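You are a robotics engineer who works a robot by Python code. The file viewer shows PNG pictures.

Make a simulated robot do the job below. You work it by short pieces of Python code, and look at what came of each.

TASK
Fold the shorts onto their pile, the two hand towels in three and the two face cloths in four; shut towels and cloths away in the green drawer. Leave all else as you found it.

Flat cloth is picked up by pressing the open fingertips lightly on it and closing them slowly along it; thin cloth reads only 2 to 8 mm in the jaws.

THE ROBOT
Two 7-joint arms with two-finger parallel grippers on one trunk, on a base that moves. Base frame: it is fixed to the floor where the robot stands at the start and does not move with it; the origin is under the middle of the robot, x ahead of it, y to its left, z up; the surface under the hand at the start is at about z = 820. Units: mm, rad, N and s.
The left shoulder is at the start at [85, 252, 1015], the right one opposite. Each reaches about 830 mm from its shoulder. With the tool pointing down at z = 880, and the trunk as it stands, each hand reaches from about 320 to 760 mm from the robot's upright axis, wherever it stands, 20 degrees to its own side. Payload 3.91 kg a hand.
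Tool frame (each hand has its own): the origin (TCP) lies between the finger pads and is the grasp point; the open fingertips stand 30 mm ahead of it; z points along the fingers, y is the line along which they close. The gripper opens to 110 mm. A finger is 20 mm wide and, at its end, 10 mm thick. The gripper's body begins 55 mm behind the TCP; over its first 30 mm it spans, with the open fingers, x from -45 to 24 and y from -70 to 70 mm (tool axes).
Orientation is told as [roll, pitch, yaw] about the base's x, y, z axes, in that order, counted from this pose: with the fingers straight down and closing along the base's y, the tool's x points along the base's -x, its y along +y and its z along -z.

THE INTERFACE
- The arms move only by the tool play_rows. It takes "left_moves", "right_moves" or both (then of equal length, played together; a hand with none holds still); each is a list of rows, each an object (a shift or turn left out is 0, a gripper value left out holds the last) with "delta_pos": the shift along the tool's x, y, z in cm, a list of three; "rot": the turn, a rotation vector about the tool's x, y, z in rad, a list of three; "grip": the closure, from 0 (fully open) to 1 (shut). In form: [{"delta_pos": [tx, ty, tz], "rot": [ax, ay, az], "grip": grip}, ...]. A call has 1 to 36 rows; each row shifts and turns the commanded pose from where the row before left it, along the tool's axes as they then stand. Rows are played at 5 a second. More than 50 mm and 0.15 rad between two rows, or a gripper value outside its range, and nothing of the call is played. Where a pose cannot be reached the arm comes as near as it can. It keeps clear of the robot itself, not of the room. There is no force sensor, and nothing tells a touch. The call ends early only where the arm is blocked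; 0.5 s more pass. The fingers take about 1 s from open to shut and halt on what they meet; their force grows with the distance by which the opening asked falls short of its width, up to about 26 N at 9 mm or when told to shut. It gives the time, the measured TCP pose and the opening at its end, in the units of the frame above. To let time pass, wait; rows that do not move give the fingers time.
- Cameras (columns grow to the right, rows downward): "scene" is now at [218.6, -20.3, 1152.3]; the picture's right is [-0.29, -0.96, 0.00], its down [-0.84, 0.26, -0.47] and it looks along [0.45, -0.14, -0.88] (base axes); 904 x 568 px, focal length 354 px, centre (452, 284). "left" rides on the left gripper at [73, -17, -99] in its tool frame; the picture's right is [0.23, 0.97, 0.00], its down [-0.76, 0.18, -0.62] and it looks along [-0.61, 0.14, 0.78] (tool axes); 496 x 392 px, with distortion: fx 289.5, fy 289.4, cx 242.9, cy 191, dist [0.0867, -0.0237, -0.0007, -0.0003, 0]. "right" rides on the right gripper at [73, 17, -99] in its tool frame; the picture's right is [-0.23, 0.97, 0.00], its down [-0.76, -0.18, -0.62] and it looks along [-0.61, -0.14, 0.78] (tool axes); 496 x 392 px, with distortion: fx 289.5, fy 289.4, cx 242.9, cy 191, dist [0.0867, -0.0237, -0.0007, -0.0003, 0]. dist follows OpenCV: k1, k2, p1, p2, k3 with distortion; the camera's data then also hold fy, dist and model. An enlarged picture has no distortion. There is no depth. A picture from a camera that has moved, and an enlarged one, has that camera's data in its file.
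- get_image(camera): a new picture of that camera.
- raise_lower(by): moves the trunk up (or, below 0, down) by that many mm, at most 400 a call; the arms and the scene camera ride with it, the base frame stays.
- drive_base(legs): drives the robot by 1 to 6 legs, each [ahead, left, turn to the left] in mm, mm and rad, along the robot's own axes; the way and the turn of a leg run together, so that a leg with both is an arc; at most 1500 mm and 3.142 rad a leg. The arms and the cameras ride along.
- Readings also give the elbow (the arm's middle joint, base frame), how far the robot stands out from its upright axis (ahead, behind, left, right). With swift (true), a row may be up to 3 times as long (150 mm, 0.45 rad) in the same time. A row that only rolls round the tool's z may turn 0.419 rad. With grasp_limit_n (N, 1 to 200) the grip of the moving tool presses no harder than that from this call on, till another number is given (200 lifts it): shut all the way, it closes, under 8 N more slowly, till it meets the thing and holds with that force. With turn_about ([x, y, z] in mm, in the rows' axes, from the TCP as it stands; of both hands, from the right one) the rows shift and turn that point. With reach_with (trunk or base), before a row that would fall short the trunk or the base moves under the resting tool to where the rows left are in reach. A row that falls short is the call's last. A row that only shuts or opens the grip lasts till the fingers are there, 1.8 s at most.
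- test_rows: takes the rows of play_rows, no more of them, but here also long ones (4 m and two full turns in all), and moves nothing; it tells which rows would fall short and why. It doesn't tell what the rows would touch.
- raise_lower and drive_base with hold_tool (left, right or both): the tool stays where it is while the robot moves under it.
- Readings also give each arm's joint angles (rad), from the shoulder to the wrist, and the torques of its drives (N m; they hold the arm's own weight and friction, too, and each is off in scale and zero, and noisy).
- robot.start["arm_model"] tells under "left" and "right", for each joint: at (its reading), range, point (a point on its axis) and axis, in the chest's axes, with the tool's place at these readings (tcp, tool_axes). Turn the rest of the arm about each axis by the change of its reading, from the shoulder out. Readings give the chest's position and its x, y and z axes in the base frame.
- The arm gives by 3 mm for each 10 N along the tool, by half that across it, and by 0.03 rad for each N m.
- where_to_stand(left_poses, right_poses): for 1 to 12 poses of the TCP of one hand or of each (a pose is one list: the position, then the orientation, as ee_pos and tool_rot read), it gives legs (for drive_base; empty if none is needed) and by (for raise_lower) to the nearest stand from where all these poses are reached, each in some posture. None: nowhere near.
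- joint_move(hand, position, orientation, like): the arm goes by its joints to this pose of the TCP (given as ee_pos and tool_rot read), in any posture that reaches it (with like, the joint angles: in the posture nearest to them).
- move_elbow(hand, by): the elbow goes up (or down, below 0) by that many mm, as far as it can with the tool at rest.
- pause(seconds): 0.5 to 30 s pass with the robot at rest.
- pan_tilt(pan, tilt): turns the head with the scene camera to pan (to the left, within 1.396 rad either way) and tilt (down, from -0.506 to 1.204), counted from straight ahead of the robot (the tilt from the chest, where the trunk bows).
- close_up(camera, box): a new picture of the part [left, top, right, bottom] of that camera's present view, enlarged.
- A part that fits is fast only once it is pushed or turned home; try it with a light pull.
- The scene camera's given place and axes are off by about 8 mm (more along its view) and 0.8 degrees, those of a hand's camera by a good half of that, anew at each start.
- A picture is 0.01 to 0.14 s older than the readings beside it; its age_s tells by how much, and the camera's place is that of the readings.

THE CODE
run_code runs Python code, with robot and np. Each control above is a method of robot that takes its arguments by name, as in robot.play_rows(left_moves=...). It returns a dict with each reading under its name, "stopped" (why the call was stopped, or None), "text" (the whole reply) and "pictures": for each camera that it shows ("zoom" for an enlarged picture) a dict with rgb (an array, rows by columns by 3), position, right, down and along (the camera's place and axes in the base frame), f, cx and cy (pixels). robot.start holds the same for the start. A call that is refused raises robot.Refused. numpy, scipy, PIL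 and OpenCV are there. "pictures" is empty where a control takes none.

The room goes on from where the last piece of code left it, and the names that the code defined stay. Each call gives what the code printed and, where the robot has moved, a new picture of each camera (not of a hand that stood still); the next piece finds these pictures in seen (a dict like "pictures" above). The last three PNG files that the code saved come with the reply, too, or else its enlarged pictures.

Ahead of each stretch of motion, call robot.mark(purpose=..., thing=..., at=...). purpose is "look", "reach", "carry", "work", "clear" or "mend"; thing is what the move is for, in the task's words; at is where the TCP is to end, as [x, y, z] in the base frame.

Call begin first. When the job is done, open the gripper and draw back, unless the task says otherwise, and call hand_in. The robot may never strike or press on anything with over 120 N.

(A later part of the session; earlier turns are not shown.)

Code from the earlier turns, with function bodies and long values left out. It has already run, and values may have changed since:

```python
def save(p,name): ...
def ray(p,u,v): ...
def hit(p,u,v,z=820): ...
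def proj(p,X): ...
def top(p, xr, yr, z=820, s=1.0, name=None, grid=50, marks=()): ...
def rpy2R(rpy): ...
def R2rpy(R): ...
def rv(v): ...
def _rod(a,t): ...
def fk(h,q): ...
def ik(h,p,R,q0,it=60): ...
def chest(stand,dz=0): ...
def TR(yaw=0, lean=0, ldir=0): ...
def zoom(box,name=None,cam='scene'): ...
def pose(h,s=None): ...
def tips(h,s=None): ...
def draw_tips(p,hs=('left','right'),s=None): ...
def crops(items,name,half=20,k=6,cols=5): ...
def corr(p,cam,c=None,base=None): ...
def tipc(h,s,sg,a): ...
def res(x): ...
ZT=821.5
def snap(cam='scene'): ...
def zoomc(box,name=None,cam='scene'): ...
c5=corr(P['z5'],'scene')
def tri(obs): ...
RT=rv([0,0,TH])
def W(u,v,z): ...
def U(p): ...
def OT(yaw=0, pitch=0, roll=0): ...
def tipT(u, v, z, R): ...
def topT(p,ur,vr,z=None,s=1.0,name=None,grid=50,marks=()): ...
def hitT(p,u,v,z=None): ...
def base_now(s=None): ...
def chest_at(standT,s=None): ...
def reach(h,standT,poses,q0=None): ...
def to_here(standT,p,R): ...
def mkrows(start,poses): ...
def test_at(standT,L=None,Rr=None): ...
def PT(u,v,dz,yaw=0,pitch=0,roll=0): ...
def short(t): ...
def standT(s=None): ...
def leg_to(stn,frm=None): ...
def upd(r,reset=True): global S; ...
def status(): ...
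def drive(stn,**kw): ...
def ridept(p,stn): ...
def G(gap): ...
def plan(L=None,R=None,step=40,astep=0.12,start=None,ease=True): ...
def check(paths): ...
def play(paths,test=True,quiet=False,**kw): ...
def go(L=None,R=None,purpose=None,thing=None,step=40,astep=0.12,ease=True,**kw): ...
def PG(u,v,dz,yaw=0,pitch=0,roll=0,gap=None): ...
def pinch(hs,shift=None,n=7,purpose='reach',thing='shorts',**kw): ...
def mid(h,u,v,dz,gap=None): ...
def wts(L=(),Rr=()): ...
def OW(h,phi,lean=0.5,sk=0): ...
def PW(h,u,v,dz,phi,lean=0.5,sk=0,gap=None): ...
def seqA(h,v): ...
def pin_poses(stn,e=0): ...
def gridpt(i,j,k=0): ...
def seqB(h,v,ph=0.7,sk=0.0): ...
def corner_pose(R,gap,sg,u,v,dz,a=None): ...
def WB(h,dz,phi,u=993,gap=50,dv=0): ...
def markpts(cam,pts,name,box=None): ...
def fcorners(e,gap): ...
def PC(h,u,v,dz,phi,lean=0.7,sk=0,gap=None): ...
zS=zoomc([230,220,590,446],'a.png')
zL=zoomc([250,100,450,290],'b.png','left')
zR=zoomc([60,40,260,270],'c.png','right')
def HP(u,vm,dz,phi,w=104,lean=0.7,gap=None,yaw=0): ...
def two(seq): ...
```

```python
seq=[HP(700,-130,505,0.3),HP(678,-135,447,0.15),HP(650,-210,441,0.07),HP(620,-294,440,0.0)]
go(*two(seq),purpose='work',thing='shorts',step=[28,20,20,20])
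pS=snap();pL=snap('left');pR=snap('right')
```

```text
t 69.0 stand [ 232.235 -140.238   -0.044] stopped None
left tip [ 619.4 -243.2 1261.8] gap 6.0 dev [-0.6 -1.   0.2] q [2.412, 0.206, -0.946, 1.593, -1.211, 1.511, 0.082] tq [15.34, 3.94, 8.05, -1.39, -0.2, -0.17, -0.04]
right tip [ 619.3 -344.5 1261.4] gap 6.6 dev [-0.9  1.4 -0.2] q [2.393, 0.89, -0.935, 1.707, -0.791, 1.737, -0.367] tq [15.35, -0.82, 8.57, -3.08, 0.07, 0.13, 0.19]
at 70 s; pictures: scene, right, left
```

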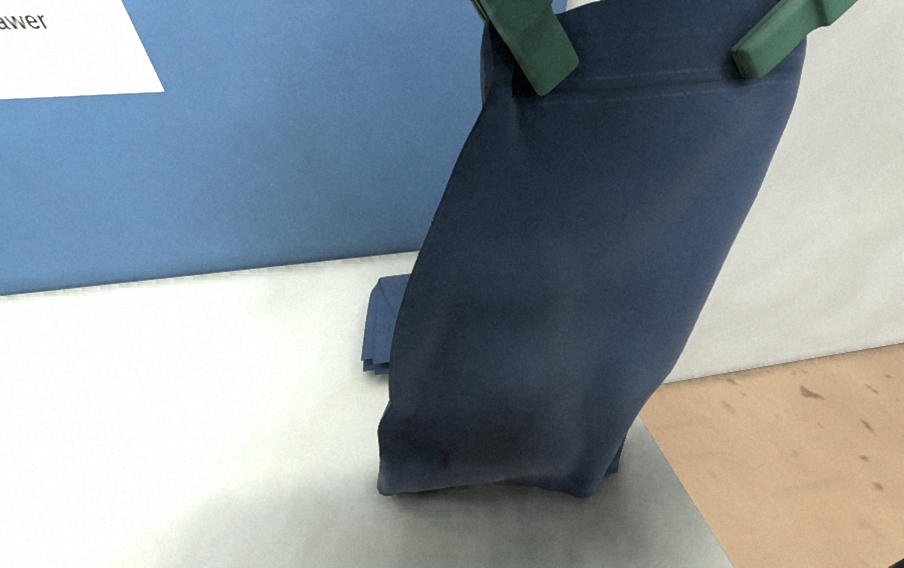

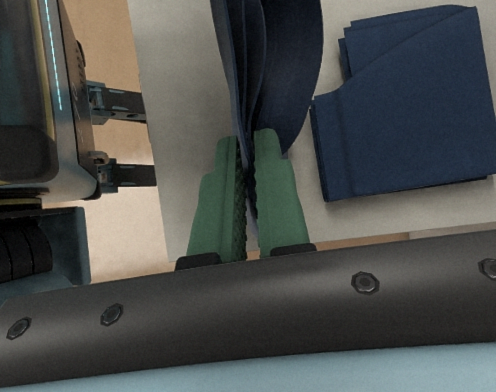

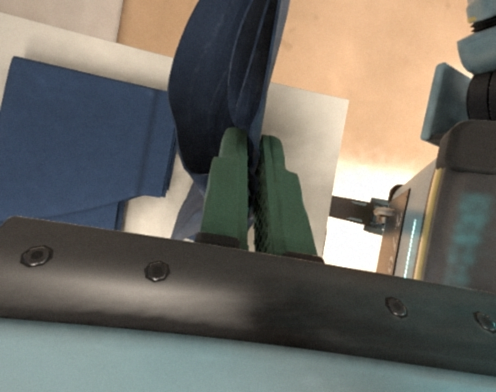

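```python
print(hitT(pS,380,492),hitT(pS,590,497),hitT(pS,617,472),hitT(pS,500,485,830))
zoom([350,380,650,568],'a.png');
```

```text
[ 611.43  -104.226  823.5  ] [ 561.388 -351.222  823.5  ] [ 581.837 -397.609  823.5  ] [ 591.044 -248.128  830.   ]
at 70 s; pictures: a.png
```

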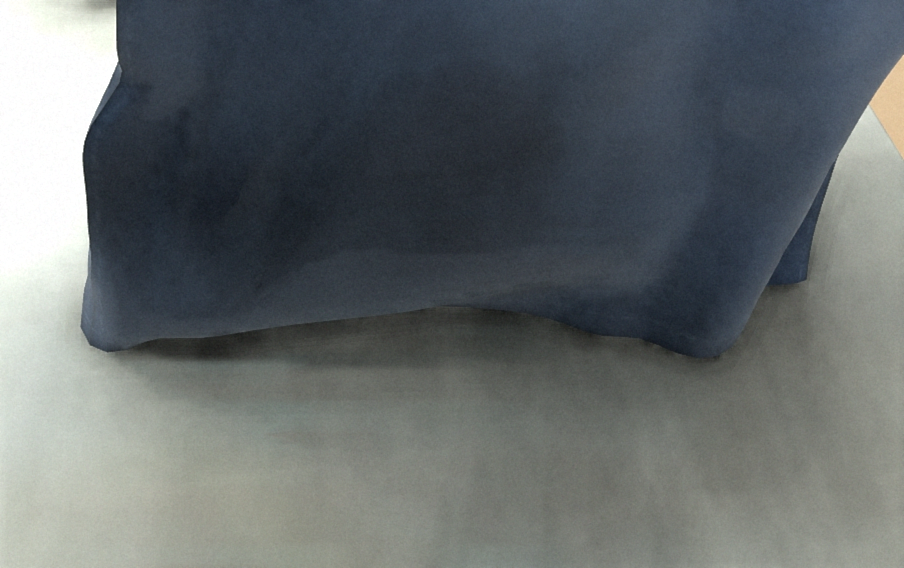

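```python
seq=[HP(690,-288,405,0.15),HP(790,-278,340,0.4),HP(935,-268,319,0.65)]
go(*two(seq),purpose='carry',thing='shorts',step=[22,26,26])
pS=snap();pL=snap('left');pR=snap('right')
topT(pS,(600,1100),(-520,50),z=866,s=1.5,name='t1.png');
```

```text
t 73.8 stand [ 232.235 -140.238   -0.044] stopped None
left tip [ 934.5 -215.4 1141.6] gap 6.0 dev [-0.5  0.6  1. ] q [2.15, 0.194, -1.122, 1.1, -1.703, 1.098, -0.892] tq [20.41, 1.63, 7.75, 2.35, -0.32, -1.23, -0.04]
right tip [ 935.  -319.7 1141. ] gap 6.6 dev [-0.   0.2  0.4] q [2.11, 0.569, -1.056, 1.143, -1.398, 1.222, -1.297] tq [22.7, 0.8, 11.37, 2.84, 0.24, -1.32, 0.11]
at 74 s; pictures: scene, right, left, t1.png
```

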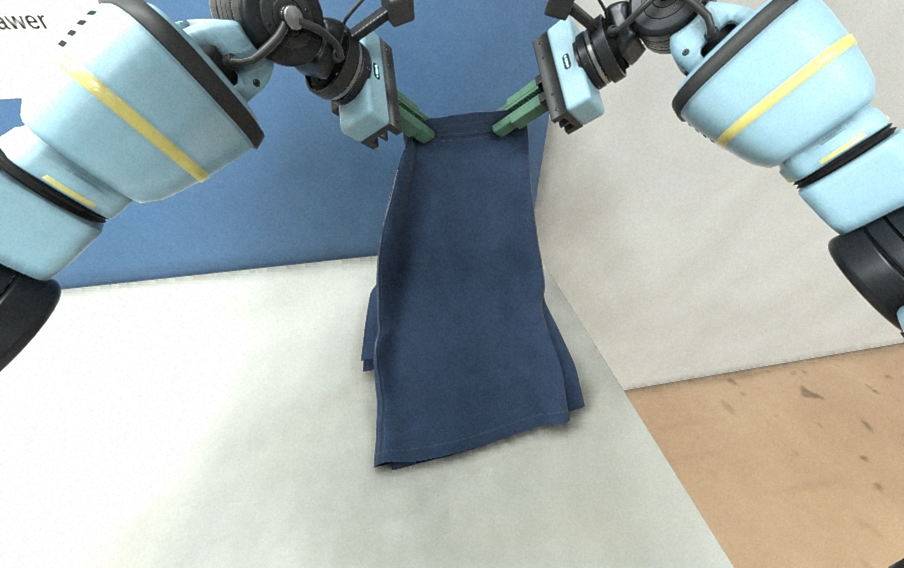

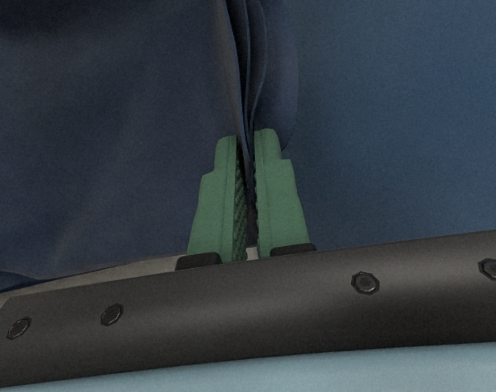

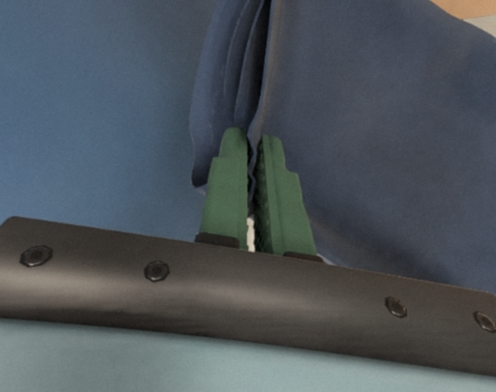

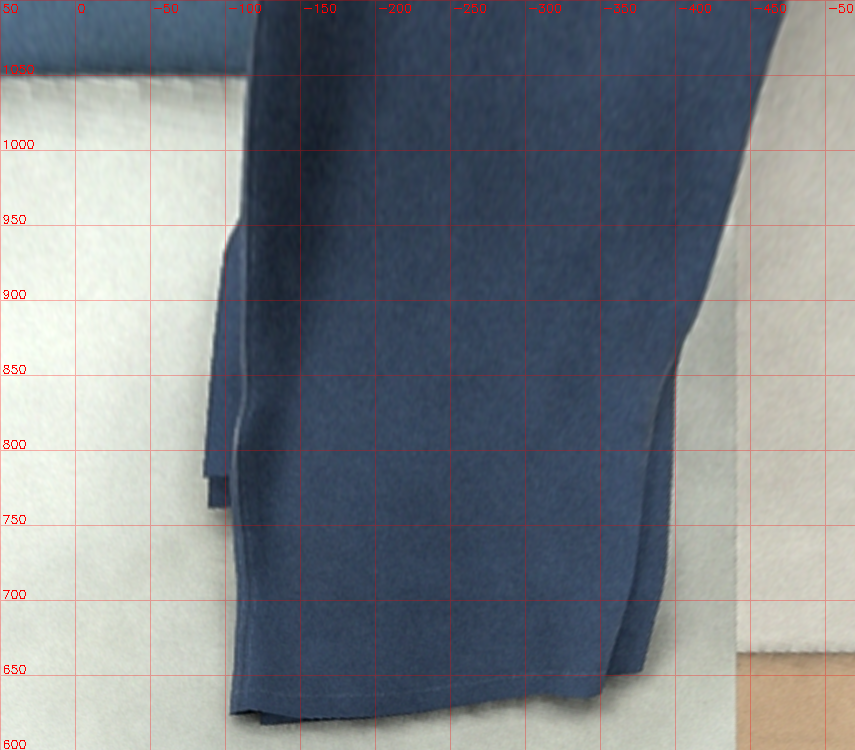

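```python
seq=[HP(970,-252,360,0.85),HP(988,-243,410,1.0)]
go(*two(seq),purpose='carry',thing='shorts',step=16)
pS=snap();pL=snap('left');pR=snap('right')
topT(pS,(600,1100),(-520,50),z=866,s=1.5,name='t1.png');
```

```text
t 76.4 stand [ 232.329 -140.344   -0.044] stopped None
left tip [ 987.3 -190.7 1232.9] gap 6.0 dev [-0.7  0.4  1.3] q [2.239, 0.175, -1.084, 0.949, -1.77, 0.93, -1.161] tq [21.28, 1.23, 6.92, 2.5, -0.3, -1.44, -0.02]
right tip [ 988.5 -294.9 1232.7] gap 6.6 dev [0.5 0.1 1.2] q [2.208, 0.424, -1.009, 0.948, -1.489, 1.044, -1.52] tq [24.78, -0.36, 9.84, 3.04, 0.28, -1.64, 0.1]
at 78 s; pictures: scene, right, left, t1.png
```

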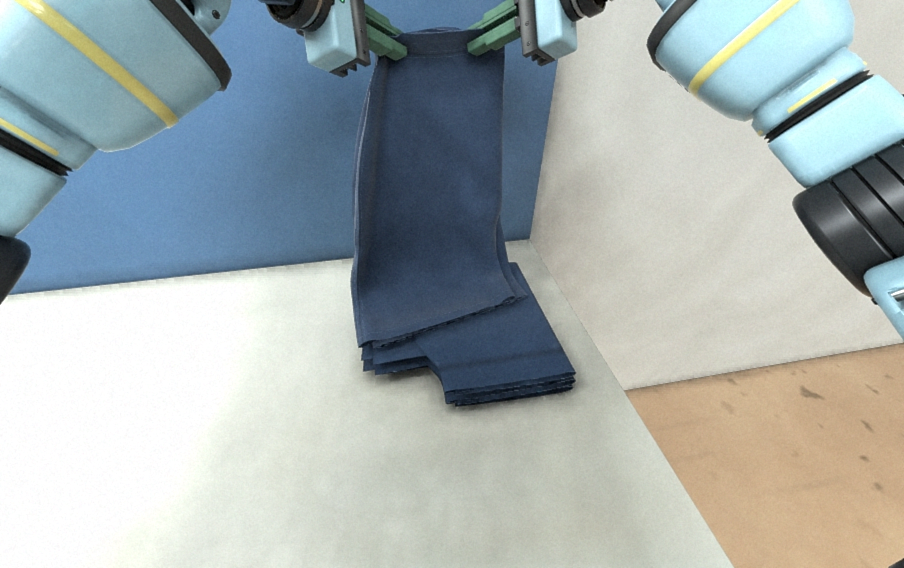

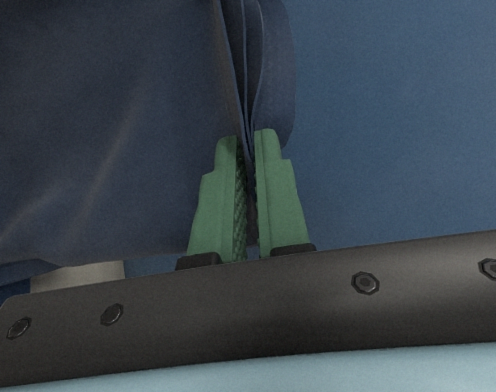

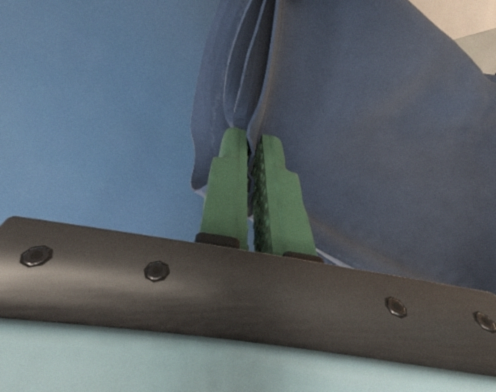

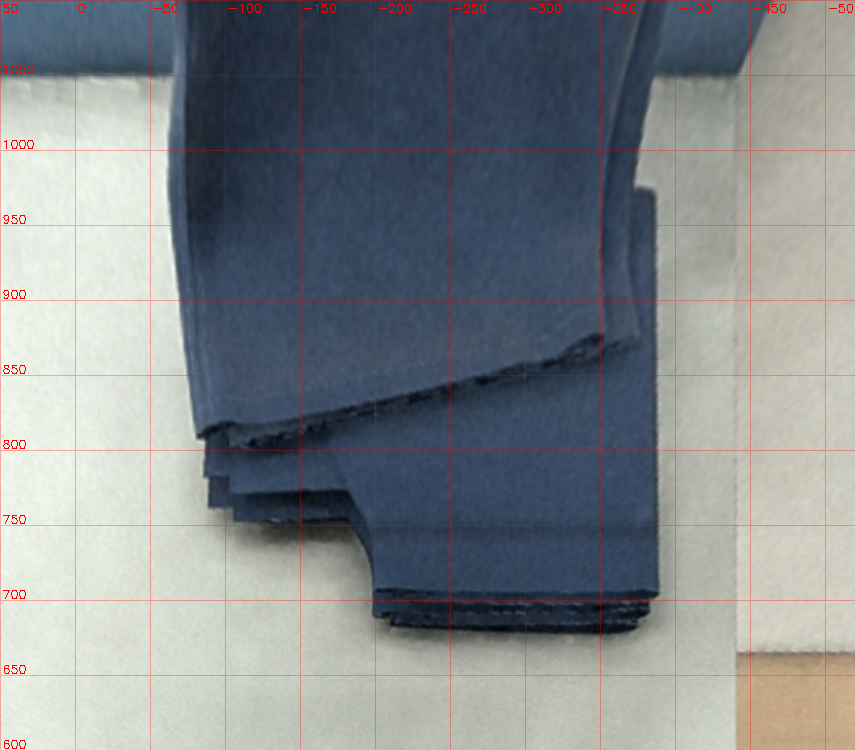

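```python
seq=[HP(935,-262,452,0.8),HP(865,-285,480,0.6)]
go(*two(seq),purpose='mend',thing='shorts',step=18)
pS=snap();pL=snap('left');pR=snap('right')
topT(pS,(600,1100),(-520,50),z=864,s=1.5,name='t1.png');
```

```text
t 80.2 stand [ 232.335 -140.244   -0.044] stopped None
left tip [ 864.6 -232.7 1302.4] gap 4.8 dev [-0.5  0.3  0.9] q [2.464, 0.077, -1.038, 0.929, -1.587, 1.351, -0.799] tq [18.02, 3.02, 6.23, 0.9, -0.32, -0.97, -0.03]
right tip [ 864.9 -336.5 1301.7] gap 6.6 dev [-0.2  0.5  0.1] q [2.417, 0.538, -1.0, 1.03, -1.328, 1.529, -1.157] tq [21.4, -1.12, 9.35, 0.77, 0.19, -1.07, 0.14]
at 82 s; pictures: scene, right, left, t1.png
```

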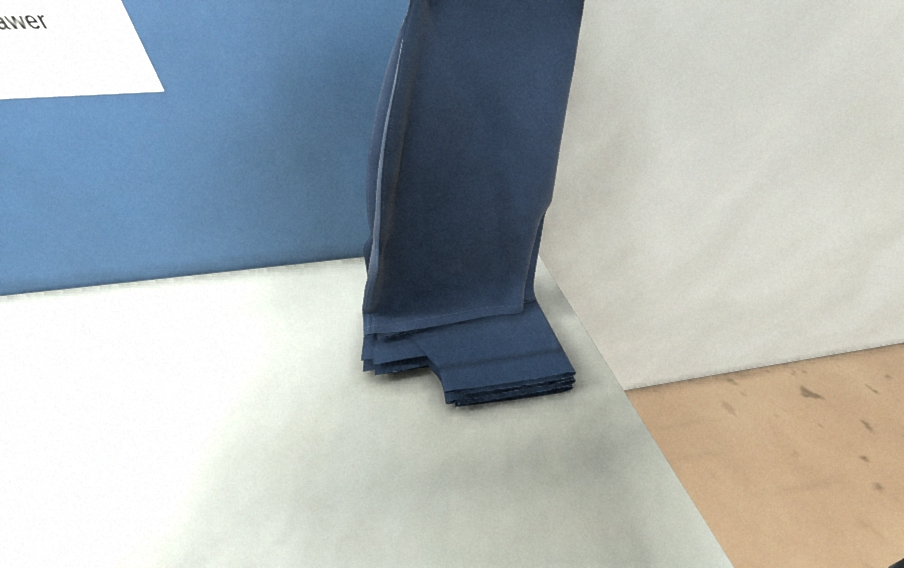

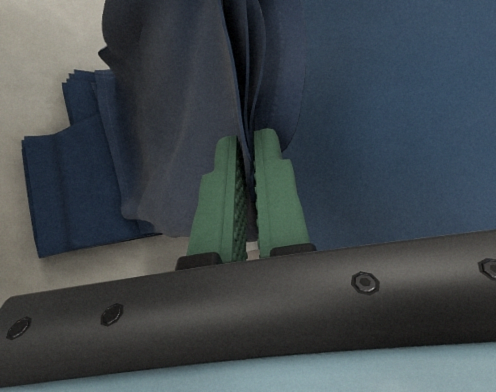

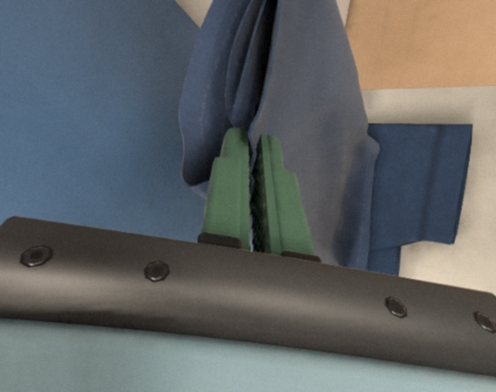

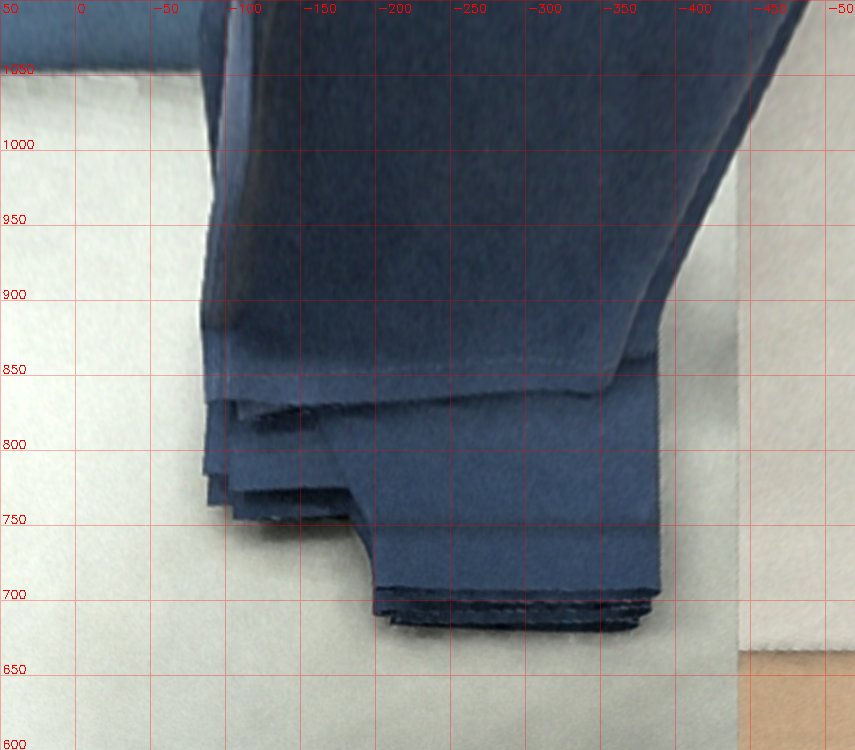

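```python
seq=[HP(845,-288,487,0.55),HP(812,-292,487,0.5)]
go(*two(seq),purpose='mend',thing='shorts',step=12)
pS=snap();pL=snap('left');pR=snap('right')
topT(pS,(600,1100),(-520,50),z=864,s=1.5,name='t1.png');zoom([130,60,390,265],'a.png','left');
```

```text
t 83.4 stand [ 232.329 -140.344   -0.044] stopped None
left tip [ 811.7 -239.3 1309.3] gap 4.8 dev [-0.4  0.7  0.8] q [2.484, 0.103, -1.019, 1.065, -1.532, 1.433, -0.616] tq [18.05, 3.35, 7.14, -0.14, -0.28, -0.74, -0.02]
right tip [ 812.  -343.1 1308.5] gap 6.6 dev [ 0.   0.8 -0.1] q [2.435, 0.613, -0.976, 1.168, -1.253, 1.627, -0.993] tq [19.18, -0.27, 8.98, 0.74, 0.0, -0.72, 0.19]
at 85 s; pictures: scene, right, left, t1.png, a.png
```

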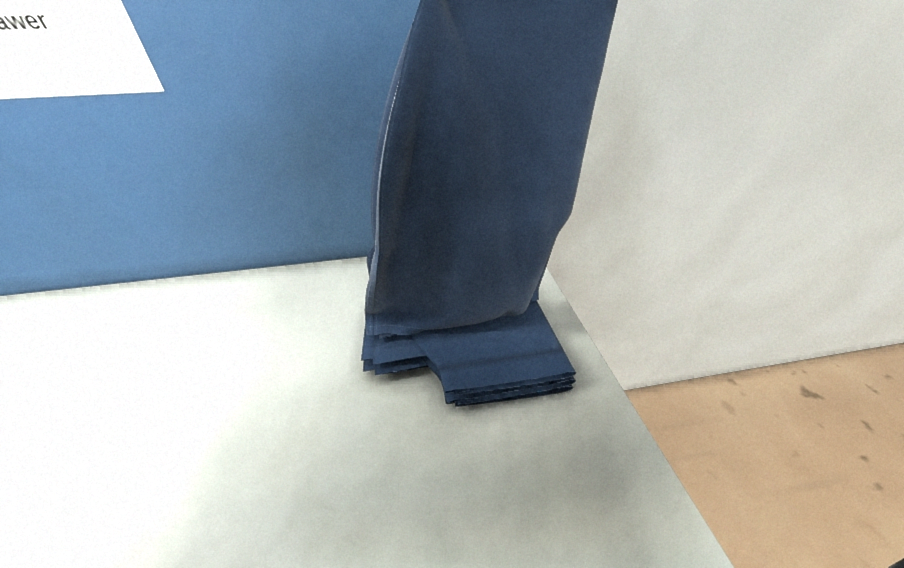

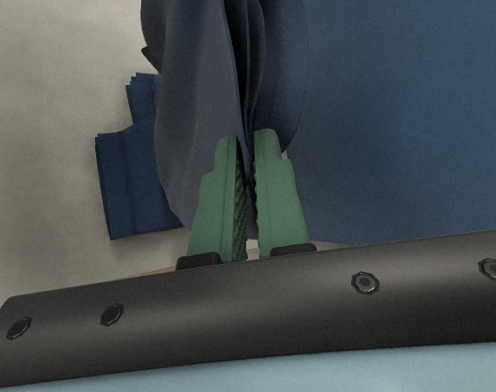

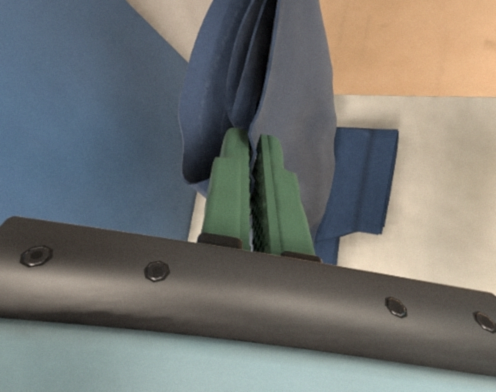

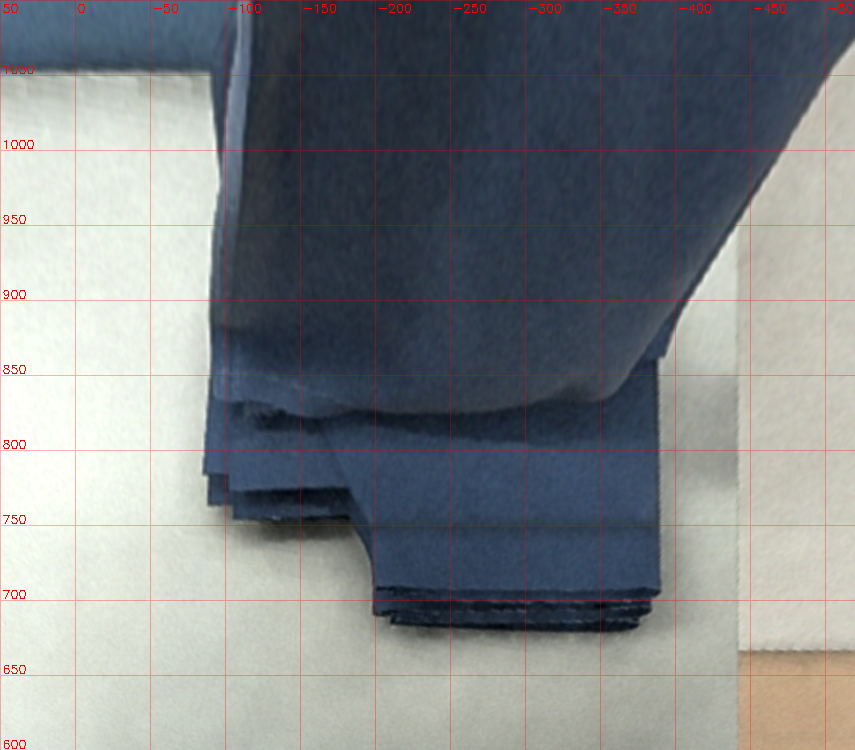

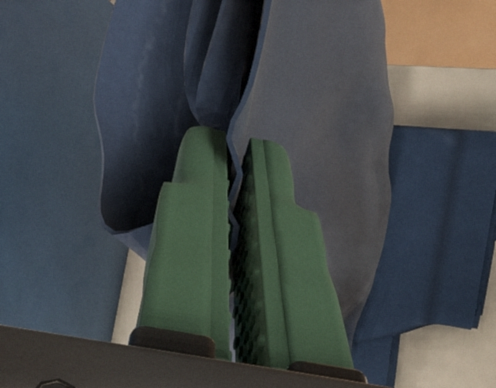

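```python
go(*two([HP(802,-292,501,0.5)]),purpose='mend',thing='shorts',step=7,ease=False)
pS=snap();pL=snap('left');pR=snap('right')
topT(pS,(600,1100),(-520,50),z=864,s=1.5,name='t1.png');zoom([340,220,600,384],'a.png');
```

```text
t 86.0 stand [ 232.235 -140.238   -0.044] stopped None
left tip [ 801.1 -239.9 1323.7] gap 4.8 dev [-0.9  0.2  1.1] q [2.513, 0.096, -1.011, 1.056, -1.52, 1.454, -0.606] tq [17.33, 3.72, 6.83, -0.38, -0.47, -0.81, 0.0]
right tip [ 801.2 -343.2 1323.6] gap 6.6 dev [-0.8  0.7  1. ] q [2.464, 0.607, -0.969, 1.159, -1.244, 1.651, -0.974] tq [19.09, -1.18, 8.88, -0.25, -0.04, -0.79, 0.19]
at 89 s; pictures: scene, right, left, t1.png, a.png
```

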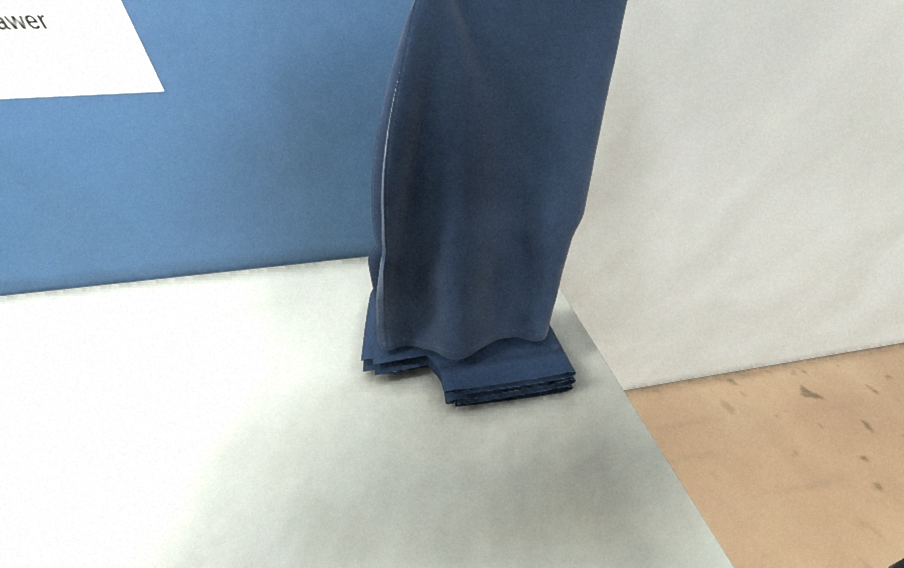

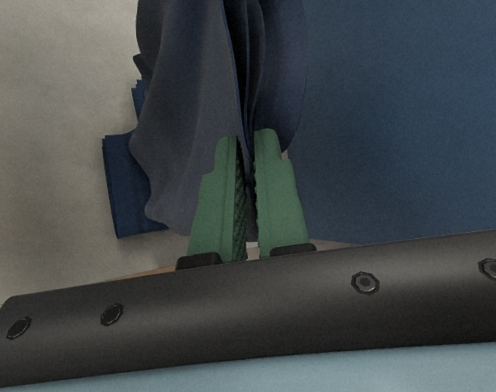

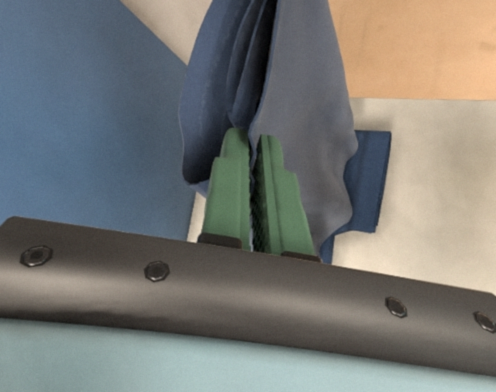

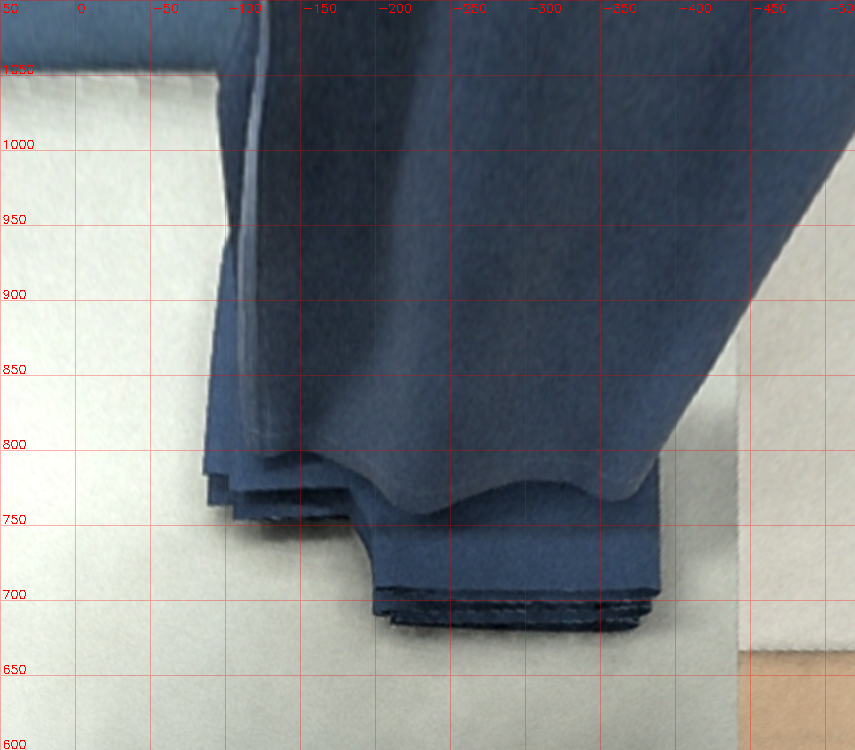

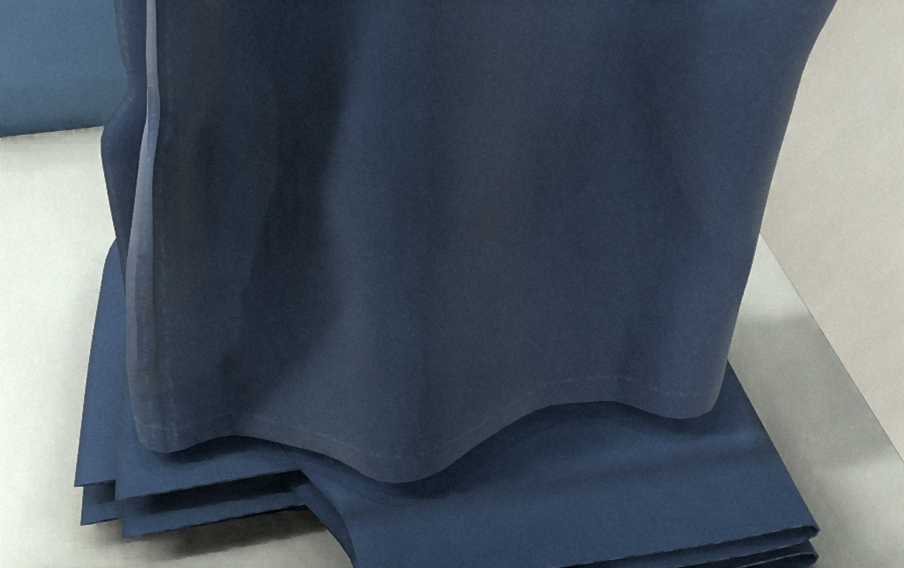

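```python
seq=[HP(824,-278,487,0.52),HP(870,-281,443,0.58),HP(930,-287,383,0.66),HP(982,-291,322,0.75),HP(986,-292,298,0.75)]
go(*two(seq),purpose='carry',thing='shorts',step=[14,20,24,24,14])
pS=snap();pL=snap('left');pR=snap('right')
topT(pS,(600,1100),(-520,50),z=866,s=1.5,name='t1.png');zoom([340,220,600,384],'a.png');
```

```text
t 93.4 stand [ 232.235 -140.238   -0.044] stopped None
left tip [ 985.8 -239.9 1120.5] gap 4.8 dev [-0.1  0.2  1. ] q [2.138, 0.044, -1.127, 0.803, -1.712, 0.962, -1.112] tq [21.8, 0.46, 6.63, 2.94, -0.06, -1.02, -0.04]
right tip [ 986.3 -344.1 1121. ] gap 6.6 dev [ 0.2 -0.   1.5] q [2.073, 0.483, -0.998, 0.902, -1.426, 1.171, -1.553] tq [24.99, 0.51, 10.02, 4.34, 0.6, -1.17, 0.3]
at 94 s; pictures: scene, right, left, t1.png, a.png
```

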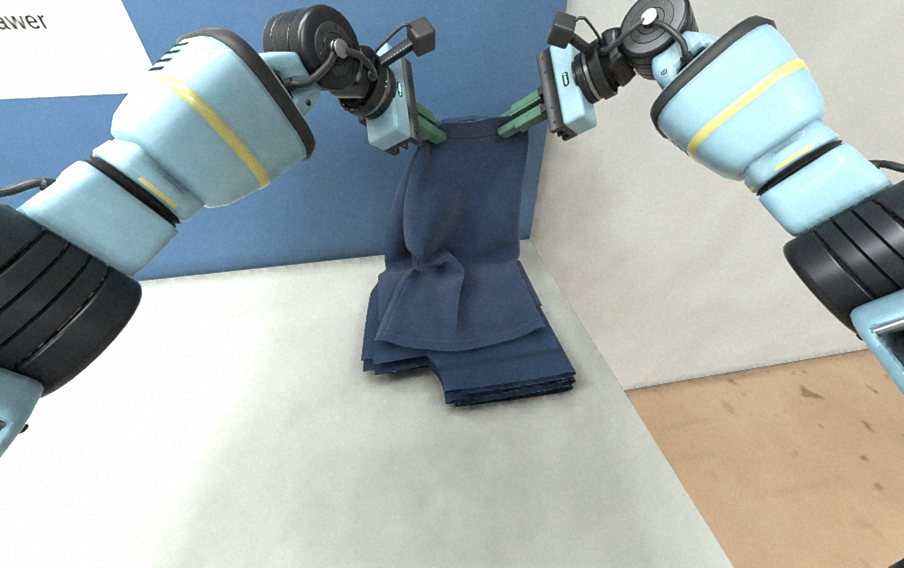

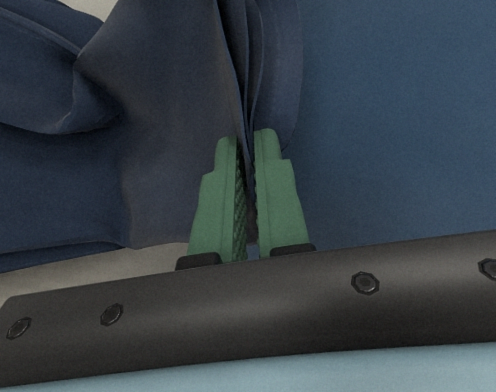

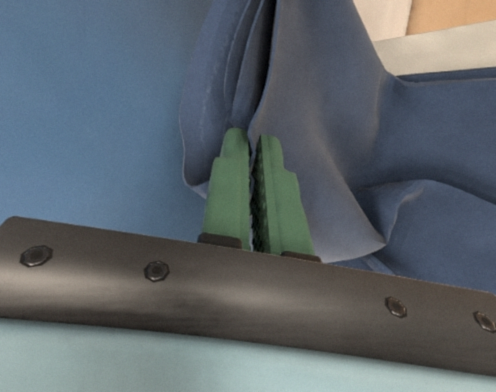

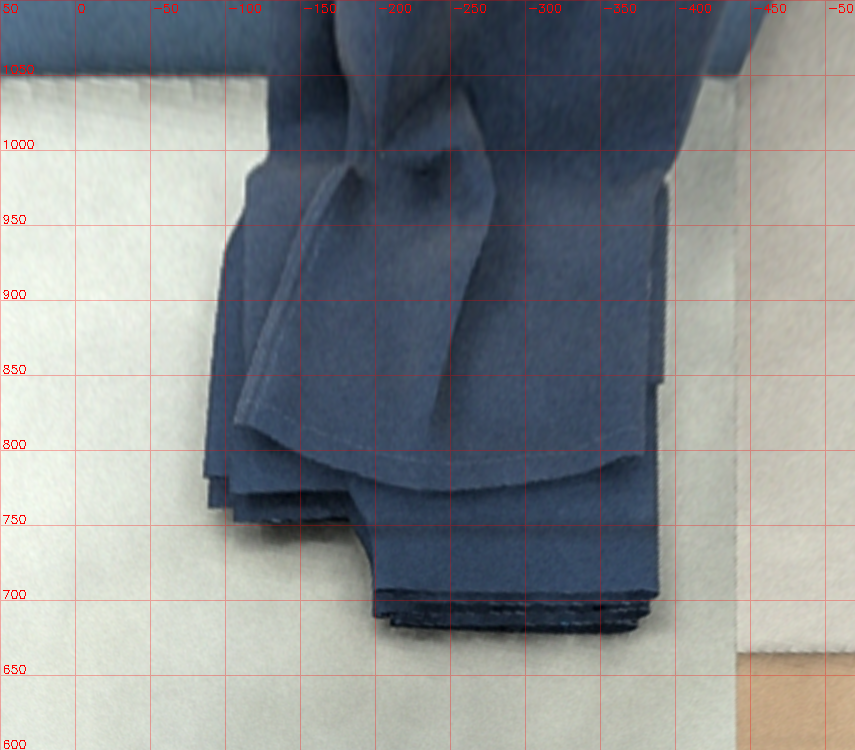

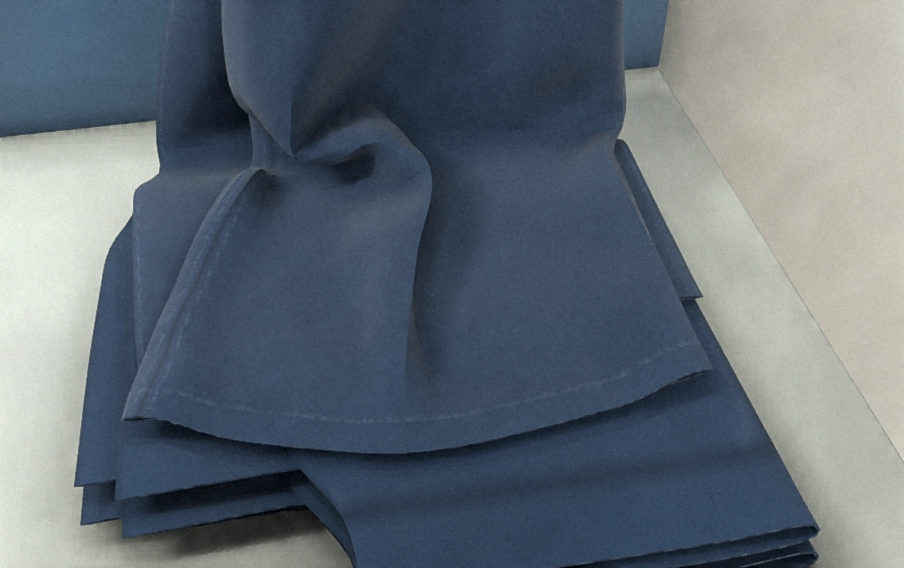

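```python
def HP2(u,vm,dz,phi,dl=0,w=104,lean=0.7,gap=None):
    a,b=HP(u,vm,dz,phi,w,lean,gap); t=dl/w
    Rr_=RT@rv([t,0,0])@RT.T; c=W(u,vm,ZT+dz)
    return [(c+Rr_@(e[0]-c),Rr_@e[1],e[2]) for e in(a,b)]
seq=[HP2(996,-290,340,0.9,4),HP2(998,-288,385,1.0,8)]
go(*two(seq),purpose='mend',thing='shorts',step=16)
pS=snap()
topT(pS,(600,1100),(-520,50),z=866,s=1.5,name='t1.png');zoom([340,220,600,384],'a.png');
```

```text
t 95.8 stand [ 232.235 -140.238   -0.044] stopped None
left tip [ 997.2 -235.5 1212. ] gap 4.8 dev [-0.9  0.6  1.5] q [2.278, 0.016, -1.138, 0.745, -1.775, 0.918, -1.223] tq [21.44, 2.6, 5.91, 2.44, -0.31, -1.48, -0.08]
right tip [ 997.5 -339.8 1204.1] gap 6.6 dev [-0.5 -0.   1.4] q [2.119, 0.496, -0.955, 0.937, -1.398, 1.009, -1.632] tq [23.23, 0.31, 10.18, 4.47, 0.51, -1.49, 0.21]
at 96 s; pictures: scene, right, left, t1.png, a.png
```

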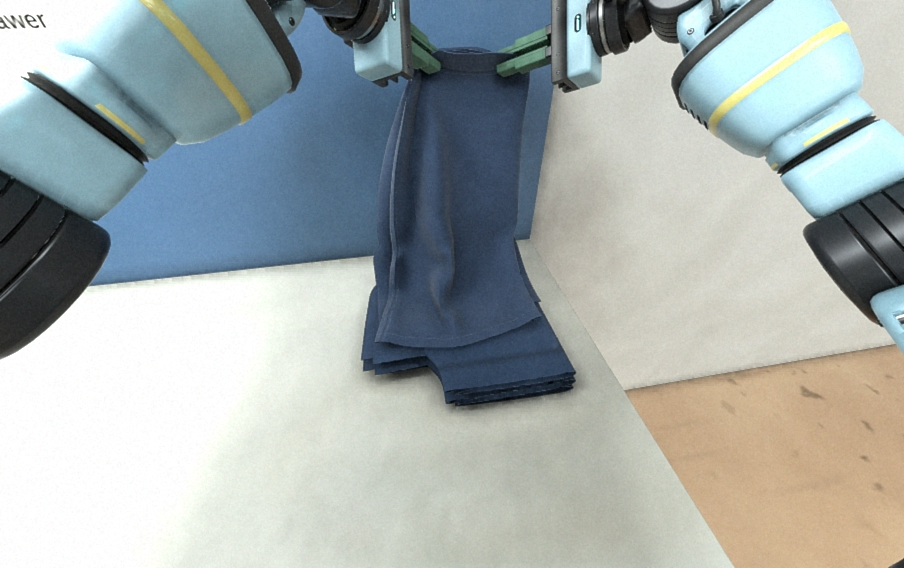

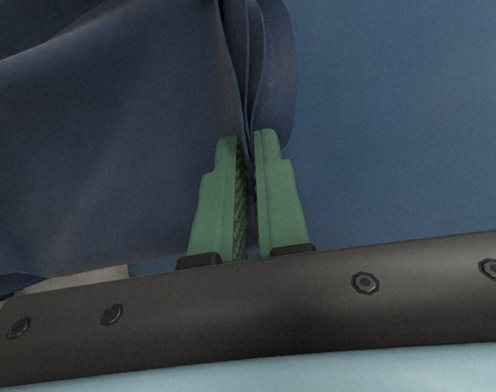

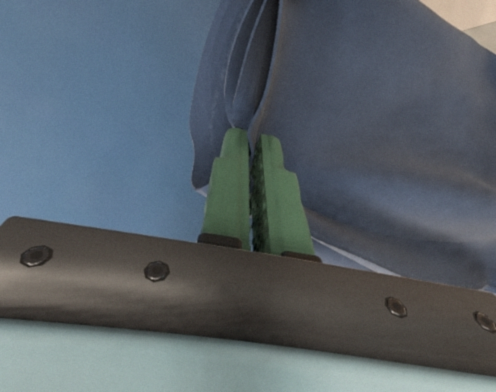

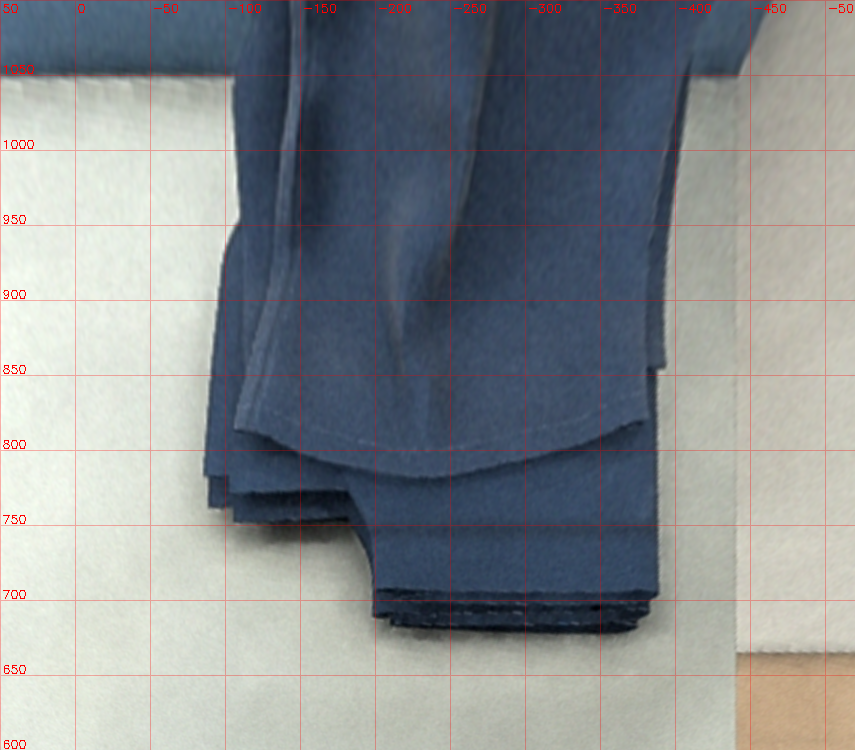

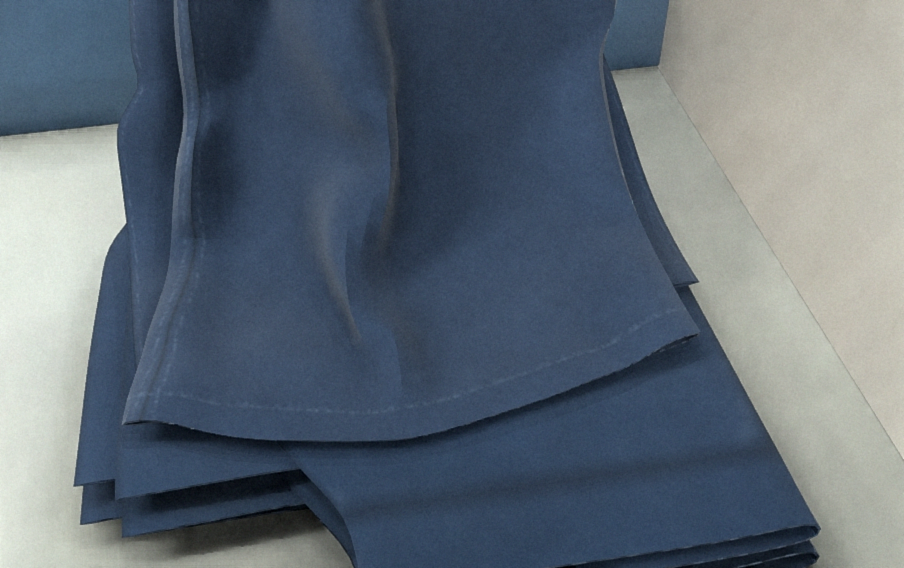

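```python
go(*two([HP2(1000,-280,402,1.0,10)]),purpose='mend',thing='shorts',step=7,ease=False)
pS=snap()
topT(pS,(600,1100),(-520,50),z=866,s=1.5,name='t1.png');zoom([340,220,600,384],'a.png');
```

```text
t 97.4 stand [ 232.335 -140.244   -0.044] stopped None
left tip [ 998.9 -227.3 1229.7] gap 4.8 dev [-1.1  0.9  1.2] q [2.321, -0.01, -1.121, 0.66, -1.742, 0.958, -1.293] tq [22.15, 2.17, 5.51, 2.5, -0.33, -1.29, -0.07]
right tip [ 999.6 -331.4 1220.3] gap 6.6 dev [-0.4  0.4  1.7] q [2.152, 0.463, -0.951, 0.89, -1.395, 1.019, -1.628] tq [24.17, 0.04, 9.28, 4.42, 0.42, -1.37, 0.24]
at 98 s; pictures: scene, right, left, t1.png, a.png
```

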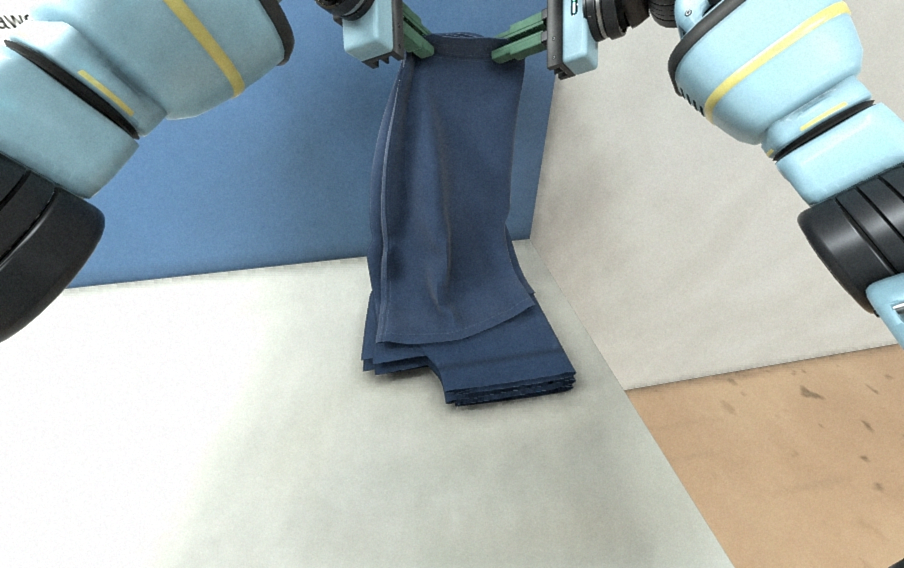

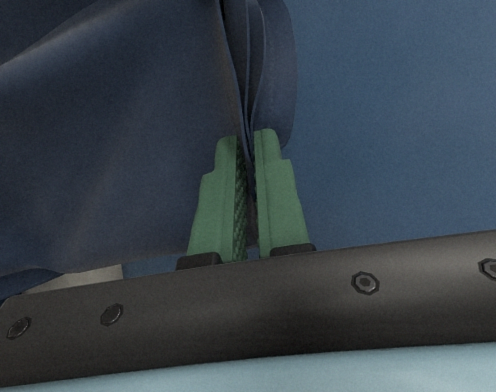

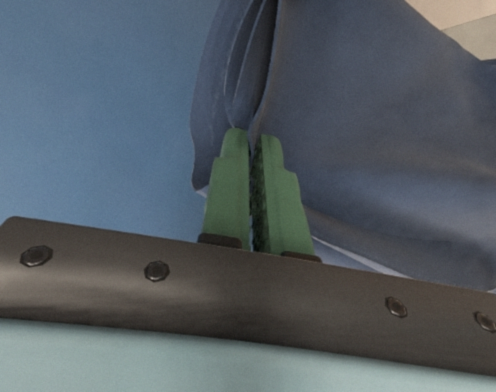

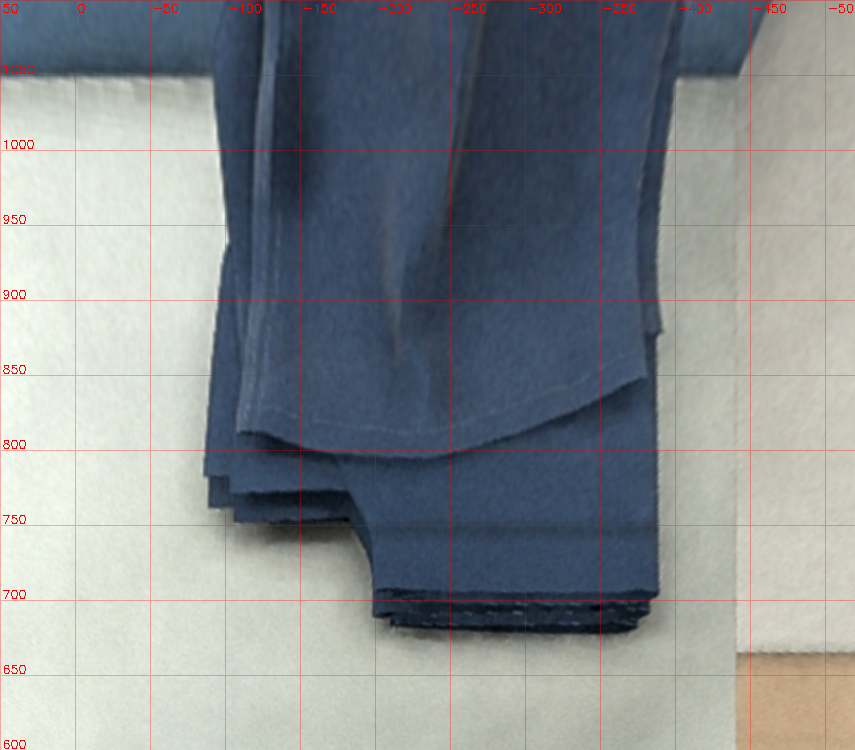

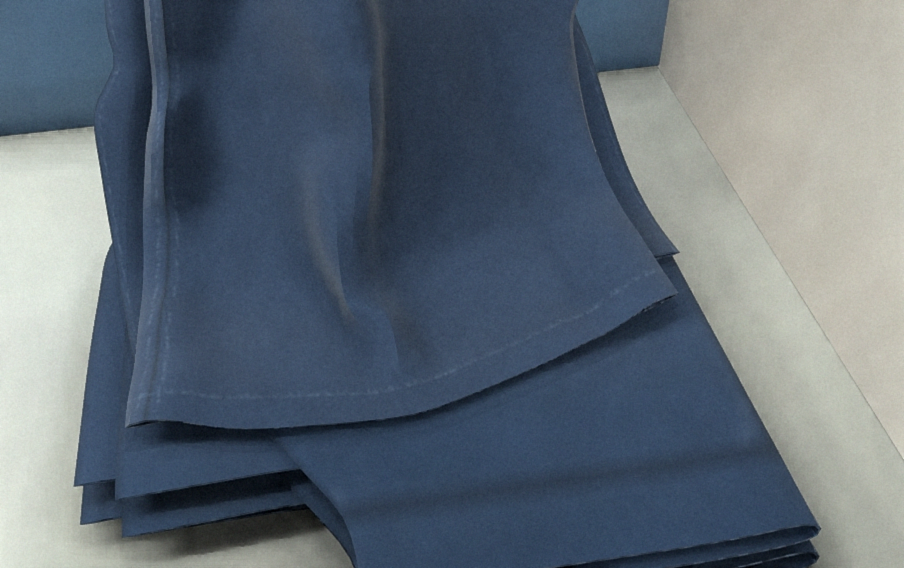

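```python
seq=[HP2(950,-262,465,0.85,5),HP2(870,-235,510,0.62,2),HP2(795,-212,512,0.5,0),HP2(790,-218,486,0.5,0),HP2(792,-255,481,0.5,0),HP2(796,-298,480,0.5,0)]
go(*two(seq),purpose='mend',thing='shorts',step=[26,26,22,10,14,14])
pS=snap()
topT(pS,(600,1100),(-520,50),z=864,s=1.5,name='t1.png');zoom([340,220,600,384],'a.png');
```

```text
t 102.8 stand [ 232.335 -140.244   -0.044] stopped None
left tip [ 795.5 -246.5 1303.1] gap 4.5 dev [-0.6 -0.6  1.6] q [2.482, 0.12, -1.037, 1.15, -1.529, 1.421, -0.553] tq [17.43, 3.14, 6.5, -0.41, -0.52, -0.7, 0.06]
right tip [ 796.  -350.1 1301.5] gap 6.3 dev [ 0.1 -0.2 -0.1] q [2.412, 0.667, -0.958, 1.262, -1.236, 1.623, -0.96] tq [19.21, -0.5, 9.98, -0.51, -0.09, -0.92, 0.17]
at 104 s; pictures: scene, right, left, t1.png, a.png
```

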